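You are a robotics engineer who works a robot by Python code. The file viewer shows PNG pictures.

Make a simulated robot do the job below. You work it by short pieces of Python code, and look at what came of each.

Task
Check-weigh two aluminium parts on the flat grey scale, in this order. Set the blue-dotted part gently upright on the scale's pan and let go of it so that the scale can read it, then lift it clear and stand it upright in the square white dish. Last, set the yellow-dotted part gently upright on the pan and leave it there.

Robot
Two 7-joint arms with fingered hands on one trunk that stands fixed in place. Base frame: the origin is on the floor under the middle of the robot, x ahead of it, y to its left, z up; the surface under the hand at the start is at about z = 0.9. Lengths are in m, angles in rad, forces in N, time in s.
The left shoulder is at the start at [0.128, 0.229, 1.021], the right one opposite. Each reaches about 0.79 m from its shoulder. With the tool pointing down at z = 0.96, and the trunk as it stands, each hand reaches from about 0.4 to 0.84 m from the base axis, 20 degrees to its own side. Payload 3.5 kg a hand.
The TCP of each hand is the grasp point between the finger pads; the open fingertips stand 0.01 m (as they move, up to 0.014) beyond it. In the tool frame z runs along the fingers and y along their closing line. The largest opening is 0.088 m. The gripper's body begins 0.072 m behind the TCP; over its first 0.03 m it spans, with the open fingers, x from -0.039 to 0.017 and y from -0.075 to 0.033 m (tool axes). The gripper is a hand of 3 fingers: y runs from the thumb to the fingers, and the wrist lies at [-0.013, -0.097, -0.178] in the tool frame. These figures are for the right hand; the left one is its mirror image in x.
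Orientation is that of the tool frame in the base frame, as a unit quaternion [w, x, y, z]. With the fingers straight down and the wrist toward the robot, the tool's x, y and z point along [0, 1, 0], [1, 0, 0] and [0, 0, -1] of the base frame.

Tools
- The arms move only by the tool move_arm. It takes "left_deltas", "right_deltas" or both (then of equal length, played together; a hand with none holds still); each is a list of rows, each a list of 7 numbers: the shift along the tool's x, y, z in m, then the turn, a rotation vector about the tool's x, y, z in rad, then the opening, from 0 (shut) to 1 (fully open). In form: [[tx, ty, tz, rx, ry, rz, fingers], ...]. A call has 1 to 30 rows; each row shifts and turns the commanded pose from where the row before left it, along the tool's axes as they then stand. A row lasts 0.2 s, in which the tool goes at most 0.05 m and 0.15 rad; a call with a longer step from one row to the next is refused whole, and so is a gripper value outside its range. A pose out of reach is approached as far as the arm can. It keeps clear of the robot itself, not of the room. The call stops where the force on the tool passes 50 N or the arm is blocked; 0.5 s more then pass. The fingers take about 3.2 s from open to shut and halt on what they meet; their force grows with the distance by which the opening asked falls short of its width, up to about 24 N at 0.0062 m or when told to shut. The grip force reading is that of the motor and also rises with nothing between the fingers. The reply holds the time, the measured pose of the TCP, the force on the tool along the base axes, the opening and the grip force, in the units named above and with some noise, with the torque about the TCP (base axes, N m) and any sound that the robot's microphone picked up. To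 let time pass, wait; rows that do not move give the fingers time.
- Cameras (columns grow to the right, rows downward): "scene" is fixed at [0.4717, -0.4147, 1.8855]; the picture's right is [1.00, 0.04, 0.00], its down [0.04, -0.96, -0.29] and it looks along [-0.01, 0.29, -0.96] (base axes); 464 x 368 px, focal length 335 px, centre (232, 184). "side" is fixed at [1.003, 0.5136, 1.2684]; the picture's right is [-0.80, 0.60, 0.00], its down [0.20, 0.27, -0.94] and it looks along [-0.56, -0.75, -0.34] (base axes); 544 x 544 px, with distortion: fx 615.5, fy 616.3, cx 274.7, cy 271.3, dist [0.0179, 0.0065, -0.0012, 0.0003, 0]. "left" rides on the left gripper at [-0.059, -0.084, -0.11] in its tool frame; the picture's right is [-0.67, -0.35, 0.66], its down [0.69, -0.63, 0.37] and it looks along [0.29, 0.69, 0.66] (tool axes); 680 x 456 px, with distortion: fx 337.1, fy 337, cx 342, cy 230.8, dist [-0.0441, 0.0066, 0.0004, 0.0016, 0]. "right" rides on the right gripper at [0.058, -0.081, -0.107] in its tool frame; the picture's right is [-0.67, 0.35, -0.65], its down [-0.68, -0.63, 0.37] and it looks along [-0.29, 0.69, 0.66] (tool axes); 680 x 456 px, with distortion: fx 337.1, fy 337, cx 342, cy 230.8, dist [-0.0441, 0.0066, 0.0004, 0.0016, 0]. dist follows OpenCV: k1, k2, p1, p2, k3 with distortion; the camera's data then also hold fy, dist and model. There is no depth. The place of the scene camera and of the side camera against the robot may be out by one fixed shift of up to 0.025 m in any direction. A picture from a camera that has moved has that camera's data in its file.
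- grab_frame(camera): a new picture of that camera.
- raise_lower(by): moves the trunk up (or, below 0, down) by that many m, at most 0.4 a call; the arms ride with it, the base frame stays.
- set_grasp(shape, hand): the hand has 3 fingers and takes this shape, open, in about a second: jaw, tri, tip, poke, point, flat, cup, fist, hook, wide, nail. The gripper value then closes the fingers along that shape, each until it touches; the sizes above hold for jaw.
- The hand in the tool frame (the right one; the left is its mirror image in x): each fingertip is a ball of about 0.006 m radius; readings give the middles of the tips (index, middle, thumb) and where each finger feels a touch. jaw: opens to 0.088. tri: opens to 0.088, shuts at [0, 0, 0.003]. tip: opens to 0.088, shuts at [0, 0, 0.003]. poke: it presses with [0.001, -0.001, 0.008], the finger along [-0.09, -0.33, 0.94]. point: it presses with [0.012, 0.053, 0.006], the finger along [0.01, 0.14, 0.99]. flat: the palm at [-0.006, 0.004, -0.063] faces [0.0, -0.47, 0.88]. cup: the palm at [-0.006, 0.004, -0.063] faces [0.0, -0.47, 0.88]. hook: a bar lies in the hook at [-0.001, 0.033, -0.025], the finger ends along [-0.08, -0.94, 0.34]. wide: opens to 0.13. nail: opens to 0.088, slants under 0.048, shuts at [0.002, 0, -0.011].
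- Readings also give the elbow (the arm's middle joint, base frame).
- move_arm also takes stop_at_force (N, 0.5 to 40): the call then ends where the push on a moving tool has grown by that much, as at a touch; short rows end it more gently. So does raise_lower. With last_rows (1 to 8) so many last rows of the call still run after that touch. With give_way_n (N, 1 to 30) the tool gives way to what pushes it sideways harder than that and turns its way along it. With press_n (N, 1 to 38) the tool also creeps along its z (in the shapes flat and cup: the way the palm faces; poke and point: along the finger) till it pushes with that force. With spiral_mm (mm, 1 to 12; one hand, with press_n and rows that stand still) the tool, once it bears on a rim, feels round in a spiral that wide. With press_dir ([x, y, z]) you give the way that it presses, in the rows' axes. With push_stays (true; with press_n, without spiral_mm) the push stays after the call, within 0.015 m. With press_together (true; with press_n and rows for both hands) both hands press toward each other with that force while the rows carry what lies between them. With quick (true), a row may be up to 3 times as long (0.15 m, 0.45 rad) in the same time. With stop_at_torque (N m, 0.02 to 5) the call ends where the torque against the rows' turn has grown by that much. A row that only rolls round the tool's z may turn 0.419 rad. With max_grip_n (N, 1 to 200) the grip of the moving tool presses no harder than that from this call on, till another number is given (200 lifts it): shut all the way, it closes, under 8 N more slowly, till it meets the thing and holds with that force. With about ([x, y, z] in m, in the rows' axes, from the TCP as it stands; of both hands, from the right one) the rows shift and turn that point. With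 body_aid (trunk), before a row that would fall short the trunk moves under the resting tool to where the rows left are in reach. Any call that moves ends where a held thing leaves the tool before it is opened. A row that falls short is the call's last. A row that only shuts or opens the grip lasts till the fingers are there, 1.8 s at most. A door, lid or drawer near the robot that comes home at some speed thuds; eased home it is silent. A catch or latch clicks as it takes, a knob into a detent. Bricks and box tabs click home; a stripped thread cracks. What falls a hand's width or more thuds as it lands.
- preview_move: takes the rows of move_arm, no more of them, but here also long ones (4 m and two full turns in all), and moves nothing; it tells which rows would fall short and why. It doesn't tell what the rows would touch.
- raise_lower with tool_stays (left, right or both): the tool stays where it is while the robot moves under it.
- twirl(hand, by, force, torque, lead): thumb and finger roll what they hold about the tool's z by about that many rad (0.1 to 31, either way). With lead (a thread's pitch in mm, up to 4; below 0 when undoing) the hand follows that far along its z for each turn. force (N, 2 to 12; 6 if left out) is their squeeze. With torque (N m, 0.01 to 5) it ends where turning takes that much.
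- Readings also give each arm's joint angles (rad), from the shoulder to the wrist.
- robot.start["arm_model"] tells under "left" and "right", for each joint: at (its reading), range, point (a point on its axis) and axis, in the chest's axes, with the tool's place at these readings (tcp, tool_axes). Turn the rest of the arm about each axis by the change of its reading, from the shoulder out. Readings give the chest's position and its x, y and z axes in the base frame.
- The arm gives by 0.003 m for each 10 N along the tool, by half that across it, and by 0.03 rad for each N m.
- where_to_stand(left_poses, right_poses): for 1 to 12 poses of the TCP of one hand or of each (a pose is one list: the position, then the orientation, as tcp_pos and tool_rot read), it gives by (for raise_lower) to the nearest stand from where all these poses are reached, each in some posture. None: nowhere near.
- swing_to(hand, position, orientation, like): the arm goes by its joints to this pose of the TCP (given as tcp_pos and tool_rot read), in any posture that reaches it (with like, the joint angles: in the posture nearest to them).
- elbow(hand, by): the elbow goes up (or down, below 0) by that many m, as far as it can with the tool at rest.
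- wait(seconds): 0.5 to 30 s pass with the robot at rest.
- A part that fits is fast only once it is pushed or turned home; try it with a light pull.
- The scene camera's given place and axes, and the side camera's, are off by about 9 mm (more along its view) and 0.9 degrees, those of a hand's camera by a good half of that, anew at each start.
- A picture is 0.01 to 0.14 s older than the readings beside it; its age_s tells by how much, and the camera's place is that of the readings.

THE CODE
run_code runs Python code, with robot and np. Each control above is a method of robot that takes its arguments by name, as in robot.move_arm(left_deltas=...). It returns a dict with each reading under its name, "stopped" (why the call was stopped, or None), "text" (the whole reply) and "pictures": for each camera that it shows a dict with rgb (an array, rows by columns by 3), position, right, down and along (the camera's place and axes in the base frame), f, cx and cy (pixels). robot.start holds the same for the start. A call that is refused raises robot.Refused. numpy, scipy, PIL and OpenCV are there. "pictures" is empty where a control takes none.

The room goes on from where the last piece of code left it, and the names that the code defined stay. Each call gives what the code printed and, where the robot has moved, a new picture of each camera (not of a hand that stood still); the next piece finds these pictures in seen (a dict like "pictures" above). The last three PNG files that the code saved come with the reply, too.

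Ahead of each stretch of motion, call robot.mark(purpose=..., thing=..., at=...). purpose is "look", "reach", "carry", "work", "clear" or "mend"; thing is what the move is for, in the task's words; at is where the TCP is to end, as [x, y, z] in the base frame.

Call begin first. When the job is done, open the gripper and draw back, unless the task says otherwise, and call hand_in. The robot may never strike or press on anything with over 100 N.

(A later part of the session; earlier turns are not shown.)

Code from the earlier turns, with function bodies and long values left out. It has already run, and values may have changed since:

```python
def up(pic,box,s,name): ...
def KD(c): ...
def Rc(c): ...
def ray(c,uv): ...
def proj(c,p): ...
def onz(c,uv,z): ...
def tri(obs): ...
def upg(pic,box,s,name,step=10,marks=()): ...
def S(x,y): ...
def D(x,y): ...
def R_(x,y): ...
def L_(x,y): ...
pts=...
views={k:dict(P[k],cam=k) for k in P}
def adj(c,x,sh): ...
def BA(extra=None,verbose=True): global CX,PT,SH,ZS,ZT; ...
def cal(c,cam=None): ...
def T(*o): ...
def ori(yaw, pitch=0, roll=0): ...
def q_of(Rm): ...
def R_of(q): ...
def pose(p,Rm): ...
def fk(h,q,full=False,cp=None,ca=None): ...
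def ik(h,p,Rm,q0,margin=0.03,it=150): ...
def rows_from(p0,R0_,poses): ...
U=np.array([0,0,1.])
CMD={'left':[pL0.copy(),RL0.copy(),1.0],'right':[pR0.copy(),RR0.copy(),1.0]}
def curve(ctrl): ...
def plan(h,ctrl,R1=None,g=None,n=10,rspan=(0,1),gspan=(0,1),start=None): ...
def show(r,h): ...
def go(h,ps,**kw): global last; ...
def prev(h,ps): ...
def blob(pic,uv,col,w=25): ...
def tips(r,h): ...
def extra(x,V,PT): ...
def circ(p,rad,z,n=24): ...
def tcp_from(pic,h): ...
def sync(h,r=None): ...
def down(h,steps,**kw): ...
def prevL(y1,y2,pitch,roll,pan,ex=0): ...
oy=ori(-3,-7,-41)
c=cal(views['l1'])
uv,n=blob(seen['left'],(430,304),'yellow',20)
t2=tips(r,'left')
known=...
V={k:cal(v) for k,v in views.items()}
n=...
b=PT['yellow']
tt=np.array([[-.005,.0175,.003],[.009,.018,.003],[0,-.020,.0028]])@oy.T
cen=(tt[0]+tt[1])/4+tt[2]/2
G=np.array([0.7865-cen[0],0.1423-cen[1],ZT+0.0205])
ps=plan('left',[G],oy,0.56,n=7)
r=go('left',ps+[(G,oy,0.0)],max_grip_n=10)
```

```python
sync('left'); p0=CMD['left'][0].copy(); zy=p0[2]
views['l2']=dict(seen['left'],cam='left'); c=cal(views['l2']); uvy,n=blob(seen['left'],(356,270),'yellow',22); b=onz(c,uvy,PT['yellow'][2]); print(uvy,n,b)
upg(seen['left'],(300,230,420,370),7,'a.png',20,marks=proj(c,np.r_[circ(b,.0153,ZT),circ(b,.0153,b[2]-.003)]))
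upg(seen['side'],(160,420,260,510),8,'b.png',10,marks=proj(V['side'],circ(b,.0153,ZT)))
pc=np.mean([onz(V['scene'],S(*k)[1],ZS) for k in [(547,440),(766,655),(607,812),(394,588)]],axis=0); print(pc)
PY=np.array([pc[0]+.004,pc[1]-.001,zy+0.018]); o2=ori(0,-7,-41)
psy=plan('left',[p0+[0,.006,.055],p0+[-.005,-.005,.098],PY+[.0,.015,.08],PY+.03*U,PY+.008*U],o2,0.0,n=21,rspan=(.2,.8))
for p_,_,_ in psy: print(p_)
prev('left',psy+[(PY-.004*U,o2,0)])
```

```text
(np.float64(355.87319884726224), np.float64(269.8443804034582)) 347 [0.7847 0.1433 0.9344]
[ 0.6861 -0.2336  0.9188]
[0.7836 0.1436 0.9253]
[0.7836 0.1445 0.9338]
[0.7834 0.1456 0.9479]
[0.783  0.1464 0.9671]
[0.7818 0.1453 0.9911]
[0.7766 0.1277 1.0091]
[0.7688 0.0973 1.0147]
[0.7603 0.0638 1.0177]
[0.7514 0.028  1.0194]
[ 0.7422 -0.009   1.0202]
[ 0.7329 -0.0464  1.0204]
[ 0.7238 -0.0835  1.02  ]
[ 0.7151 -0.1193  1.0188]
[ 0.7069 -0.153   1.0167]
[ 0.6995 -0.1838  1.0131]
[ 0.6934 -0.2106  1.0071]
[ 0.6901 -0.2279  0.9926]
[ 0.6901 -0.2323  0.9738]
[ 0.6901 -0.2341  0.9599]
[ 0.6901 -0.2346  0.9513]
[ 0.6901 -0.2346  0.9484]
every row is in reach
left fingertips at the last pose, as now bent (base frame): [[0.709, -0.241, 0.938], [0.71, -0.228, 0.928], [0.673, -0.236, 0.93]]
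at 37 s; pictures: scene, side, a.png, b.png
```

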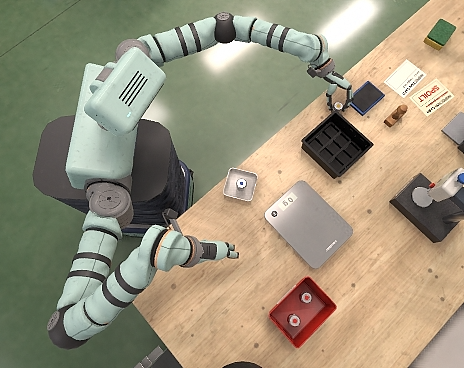

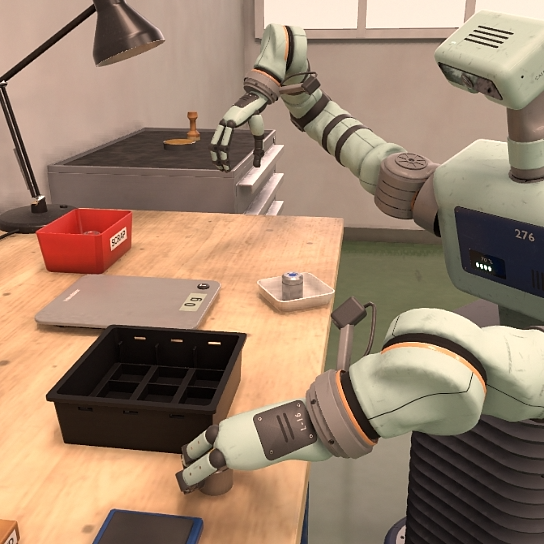

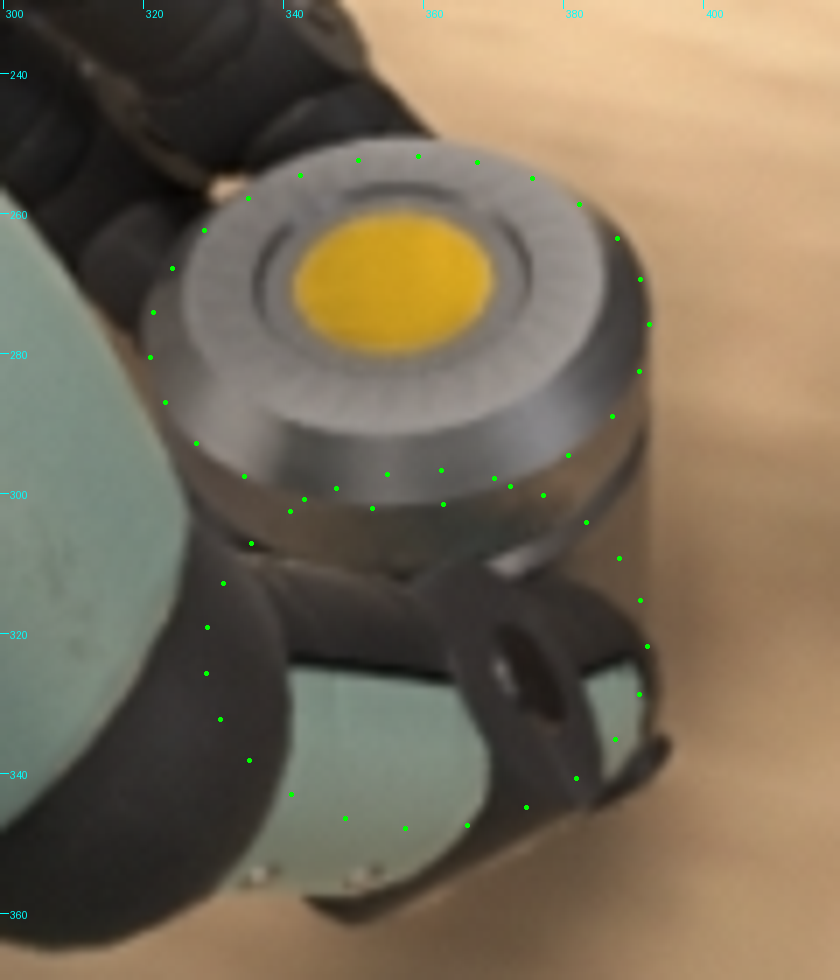

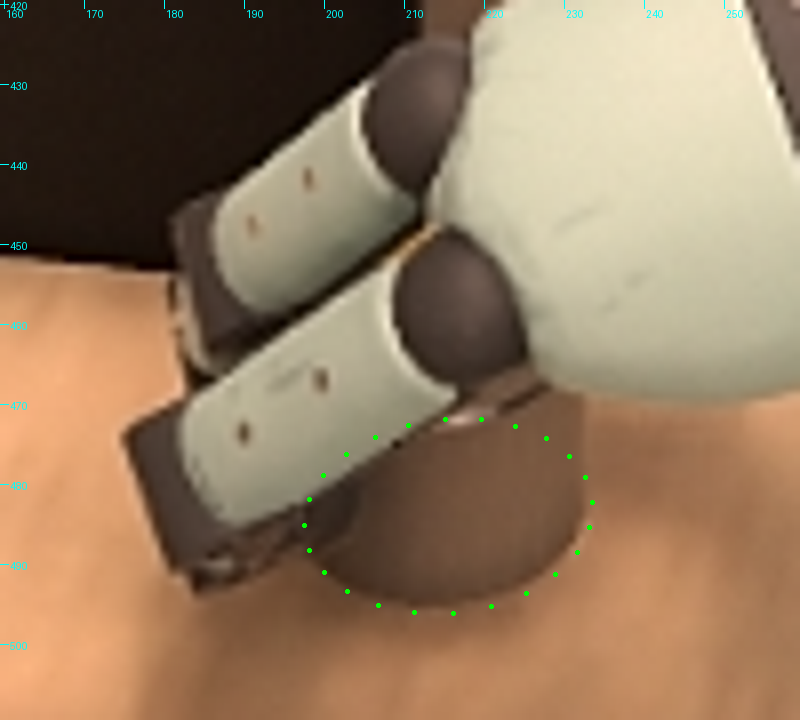

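```python
robot.mark(purpose='carry',thing='yellow-dotted part',at=PY.tolist())
r=go('left',psy+[psy[-1]]*2)
```

```text
stopped None
clock: 42.8
left_tcp_pos: [0.6935, -0.2341, 0.9464]
left_tool_rot: [0.285, 0.675, 0.648, -0.207]
left_contact_force: [-0.1, 0.6, -1.3]
left_mean force: [-0.16, 0.27, -0.96]
left_wrist_torque: [-0.01, 0.0, 0.03]
left_gripper_width: 0.0221
left_grasp_force: 10.0
left_shape: jaw
left_fingertips: [[-0.0048, 0.0169, 0.0043], [0.0095, 0.0178, 0.0027], [0.0001, -0.0192, 0.0026]]
left_touch: [[-0.005, 0.0131, 0.0024], [0.0071, 0.0137, 0.0042], [0.0011, -0.0158, 0.0021]]
left_joint angles: [2.128, 0.216, -1.412, 0.846, 1.421, -0.794, 1.772]
left_elbow: [0.4184, 0.1329, 1.053]
left joints allow a turn about the tool's z of: [0.524, -0.175]
trunk travel left (down, up): [-0.093, 0.361]
chest position: [0.0755, -0.0015, 1.0012]
chest axes: [[0.9407, 0.0007, -0.3393], [0.0, 1.0, 0.002], [0.3393, -0.0019, 0.9407]]
at 43 s; pictures: scene, left, side
```

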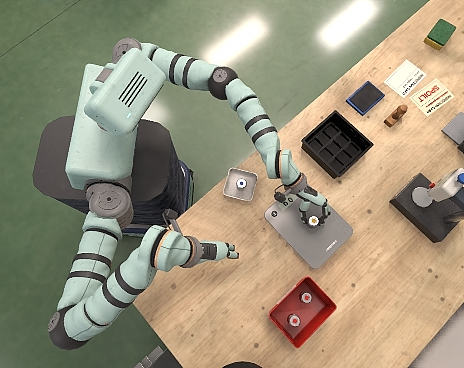

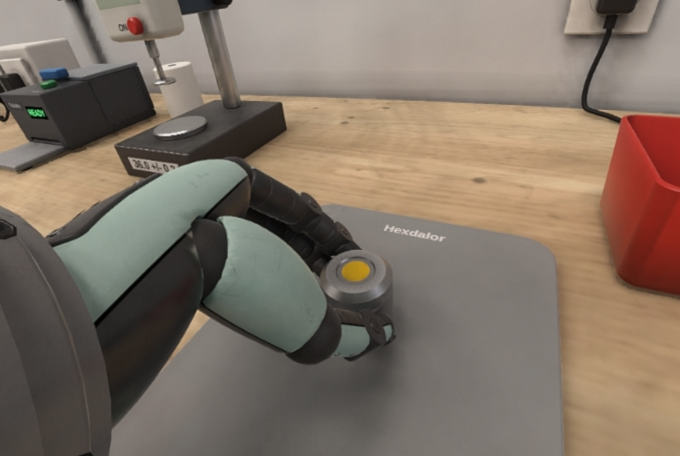

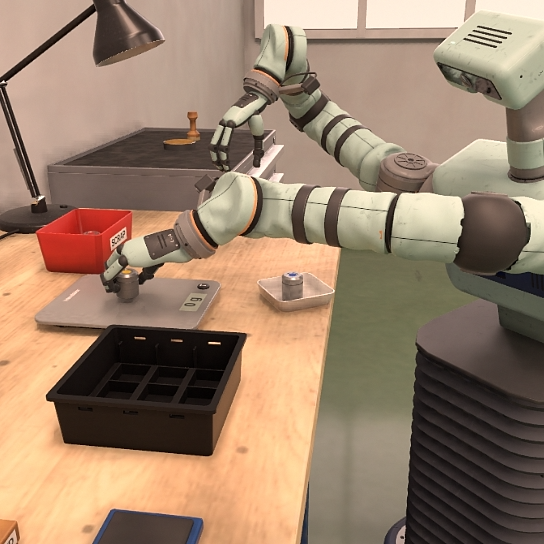

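```python
r=down('left',[1.5,1.5,1]+[0.7]*11,stop_at_force=1.5)
```

```text
stopped stopped in row 11 (left hand): the force on the tool changed by as much as was asked; the commanded pose now lies on the row's line, as far along as the tool got
clock: 45.5
left_tcp_pos: [0.6923, -0.234, 0.9382]
left_tool_rot: [0.284, 0.676, 0.648, -0.208]
left_contact_force: [-0.3, -0.5, 0.5]
left_wrist_torque: [0.04, 0.0, 0.02]
left_gripper_width: 0.0222
left_grasp_force: 9.8
left_shape: jaw
left_fingertips: [[-0.0048, 0.0169, 0.0043], [0.0095, 0.0178, 0.0027], [-0.0005, -0.02, 0.0029]]
left_touch: [[-0.0051, 0.0136, 0.0031], [0.0079, 0.0132, 0.0039], [0.0001, -0.016, 0.0025]]
left_joint angles: [2.115, 0.22, -1.417, 0.862, 1.398, -0.785, 1.791]
left_elbow: [0.4168, 0.1339, 1.0533]
left joints allow a turn about the tool's z of: [0.524, -0.349]
trunk travel left (down, up): [-0.093, 0.361]
chest position: [0.0753, -0.0014, 1.0012]
chest axes: [[0.9408, 0.0007, -0.3391], [0.0, 1.0, 0.0019], [0.3391, -0.0018, 0.9407]]
stopped in row 11 (left hand): the force on the tool changed by as much as was asked; the commanded pose now lies on the row's line, as far along as the tool got
at 45 s; pictures: scene, left, side
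```

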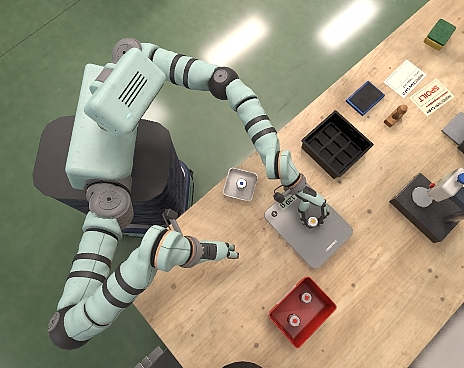

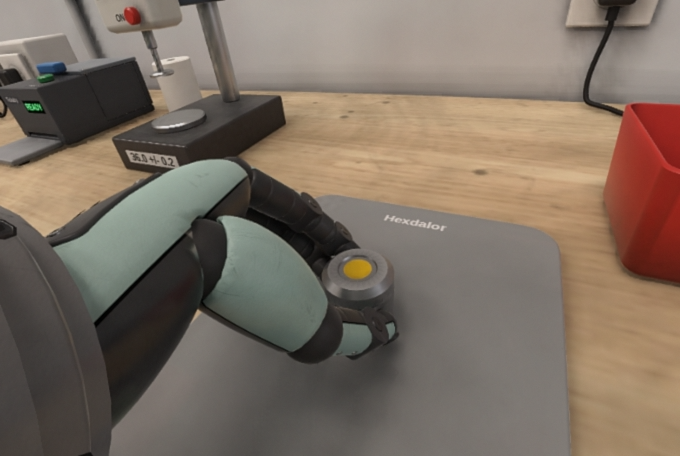

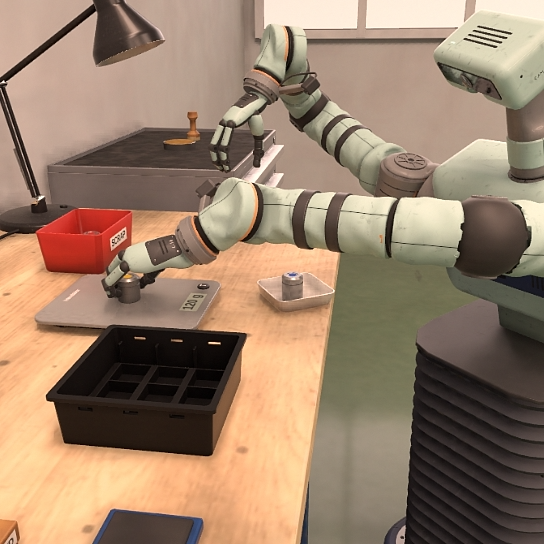

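```python
p,o,_=CMD['left']; E=np.array([0.62,-0.06,1.09])
ps=[(p,o,0.62)]+plan('left',[p-.12*o[:,2],E],o,1.0,n=12,gspan=(.4,1),start=(p,o,0.62))
pv=robot.preview_move(left_deltas=rows_from(p,o,ps)); print(pv['text'])
if 'every row is in reach' in pv['text']:
    robot.mark(purpose='clear',thing='yellow-dotted part',at=E.tolist())
    r=go('left',ps)
    g=robot.grab_frame(camera='right'); upg(g['pictures']['right'],(0,0,400,200),3,'a.png',100)
    g=robot.grab_frame(camera='side'); upg(g['pictures']['side'],(20,230,350,350),3,'b.png',100)
```

```text
every row is in reach
left fingertips at the last pose, as now bent (base frame): [[0.636, -0.065, 1.093], [0.637, -0.054, 1.084], [0.599, -0.062, 1.086]]
stopped None
clock: 49.8
left_tcp_pos: [0.6196, -0.0588, 1.0897]
left_tool_rot: [0.284, 0.676, 0.648, -0.208]
left_contact_force: [-0.3, 0.3, -0.1]
left_wrist_torque: [0.03, -0.01, -0.01]
left_gripper_width: 0.0863
left_grasp_force: 0.0
left_shape: jaw
left_fingertips: [[-0.0045, 0.0482, 0.003], [0.0082, 0.0498, 0.0023], [0.0003, -0.0499, 0.0013]]
left_joint angles: [2.267, 0.918, -1.309, 1.613, 1.681, -1.077, 1.911]
left_elbow: [0.3916, 0.3258, 1.1436]
left joints allow a turn about the tool's z of: [2.269, -1.396]
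trunk travel left (down, up): [-0.093, 0.361]
chest position: [0.076, 0.0, 1.0001]
chest axes: [[0.9402, 0.0004, -0.3405], [0.0, 1.0, 0.0011], [0.3405, -0.001, 0.9402]]
at 50 s; pictures: scene, left, side, a.png, b.png
```

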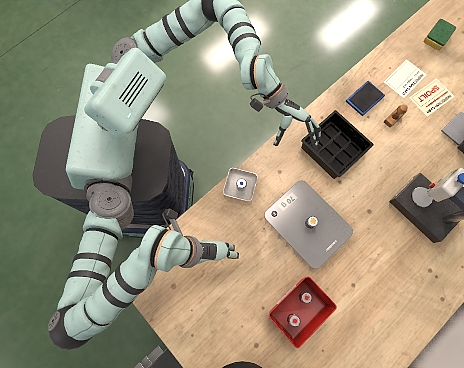

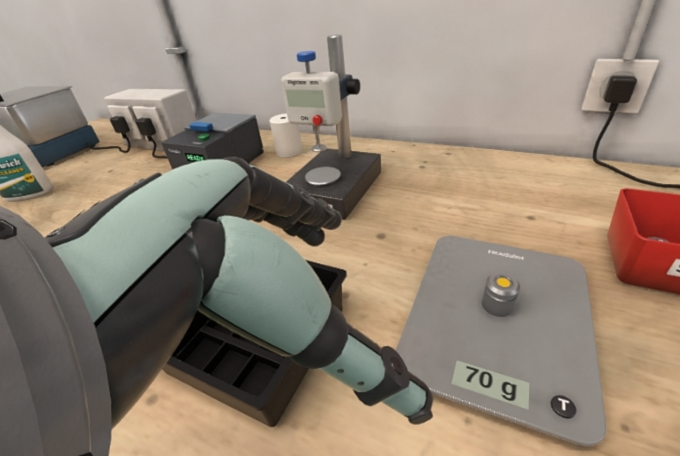

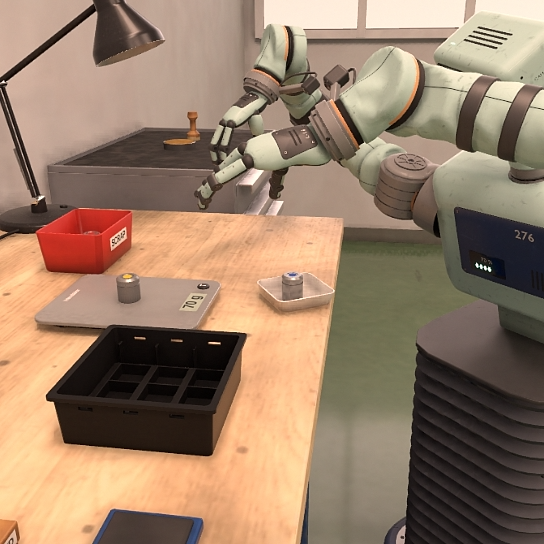

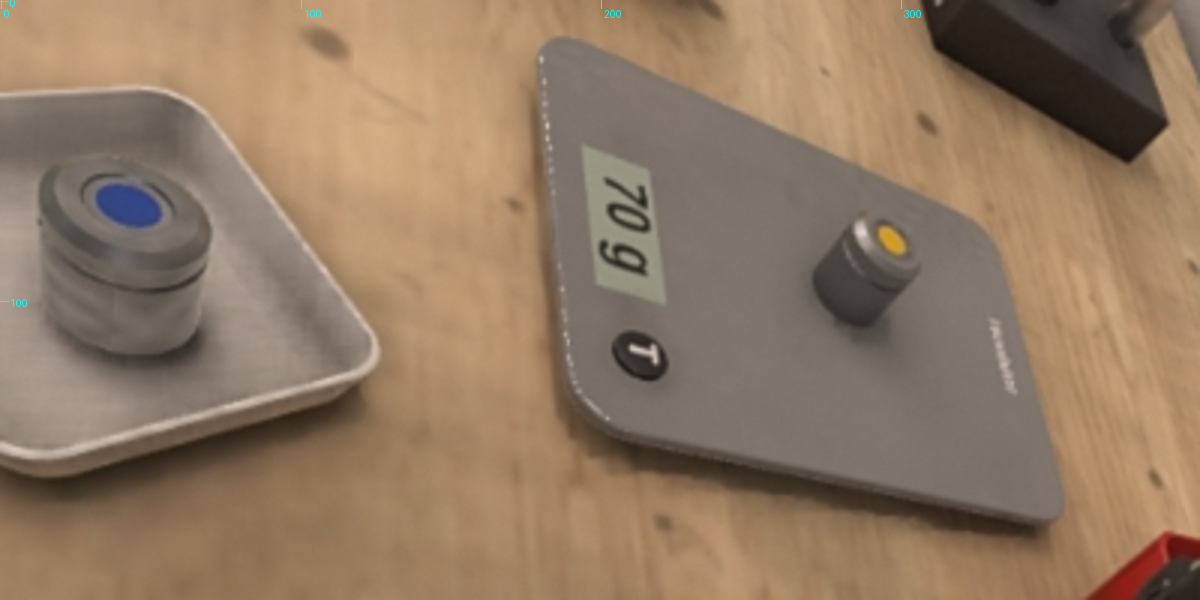

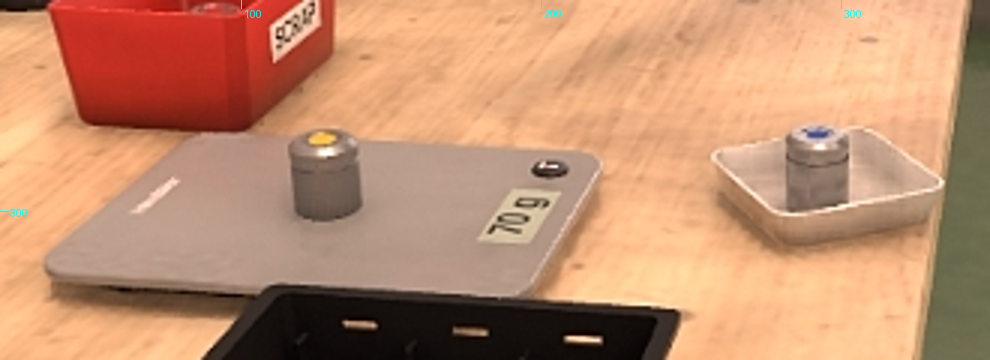

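Request:
hand_in()

```text
Handed in.
```

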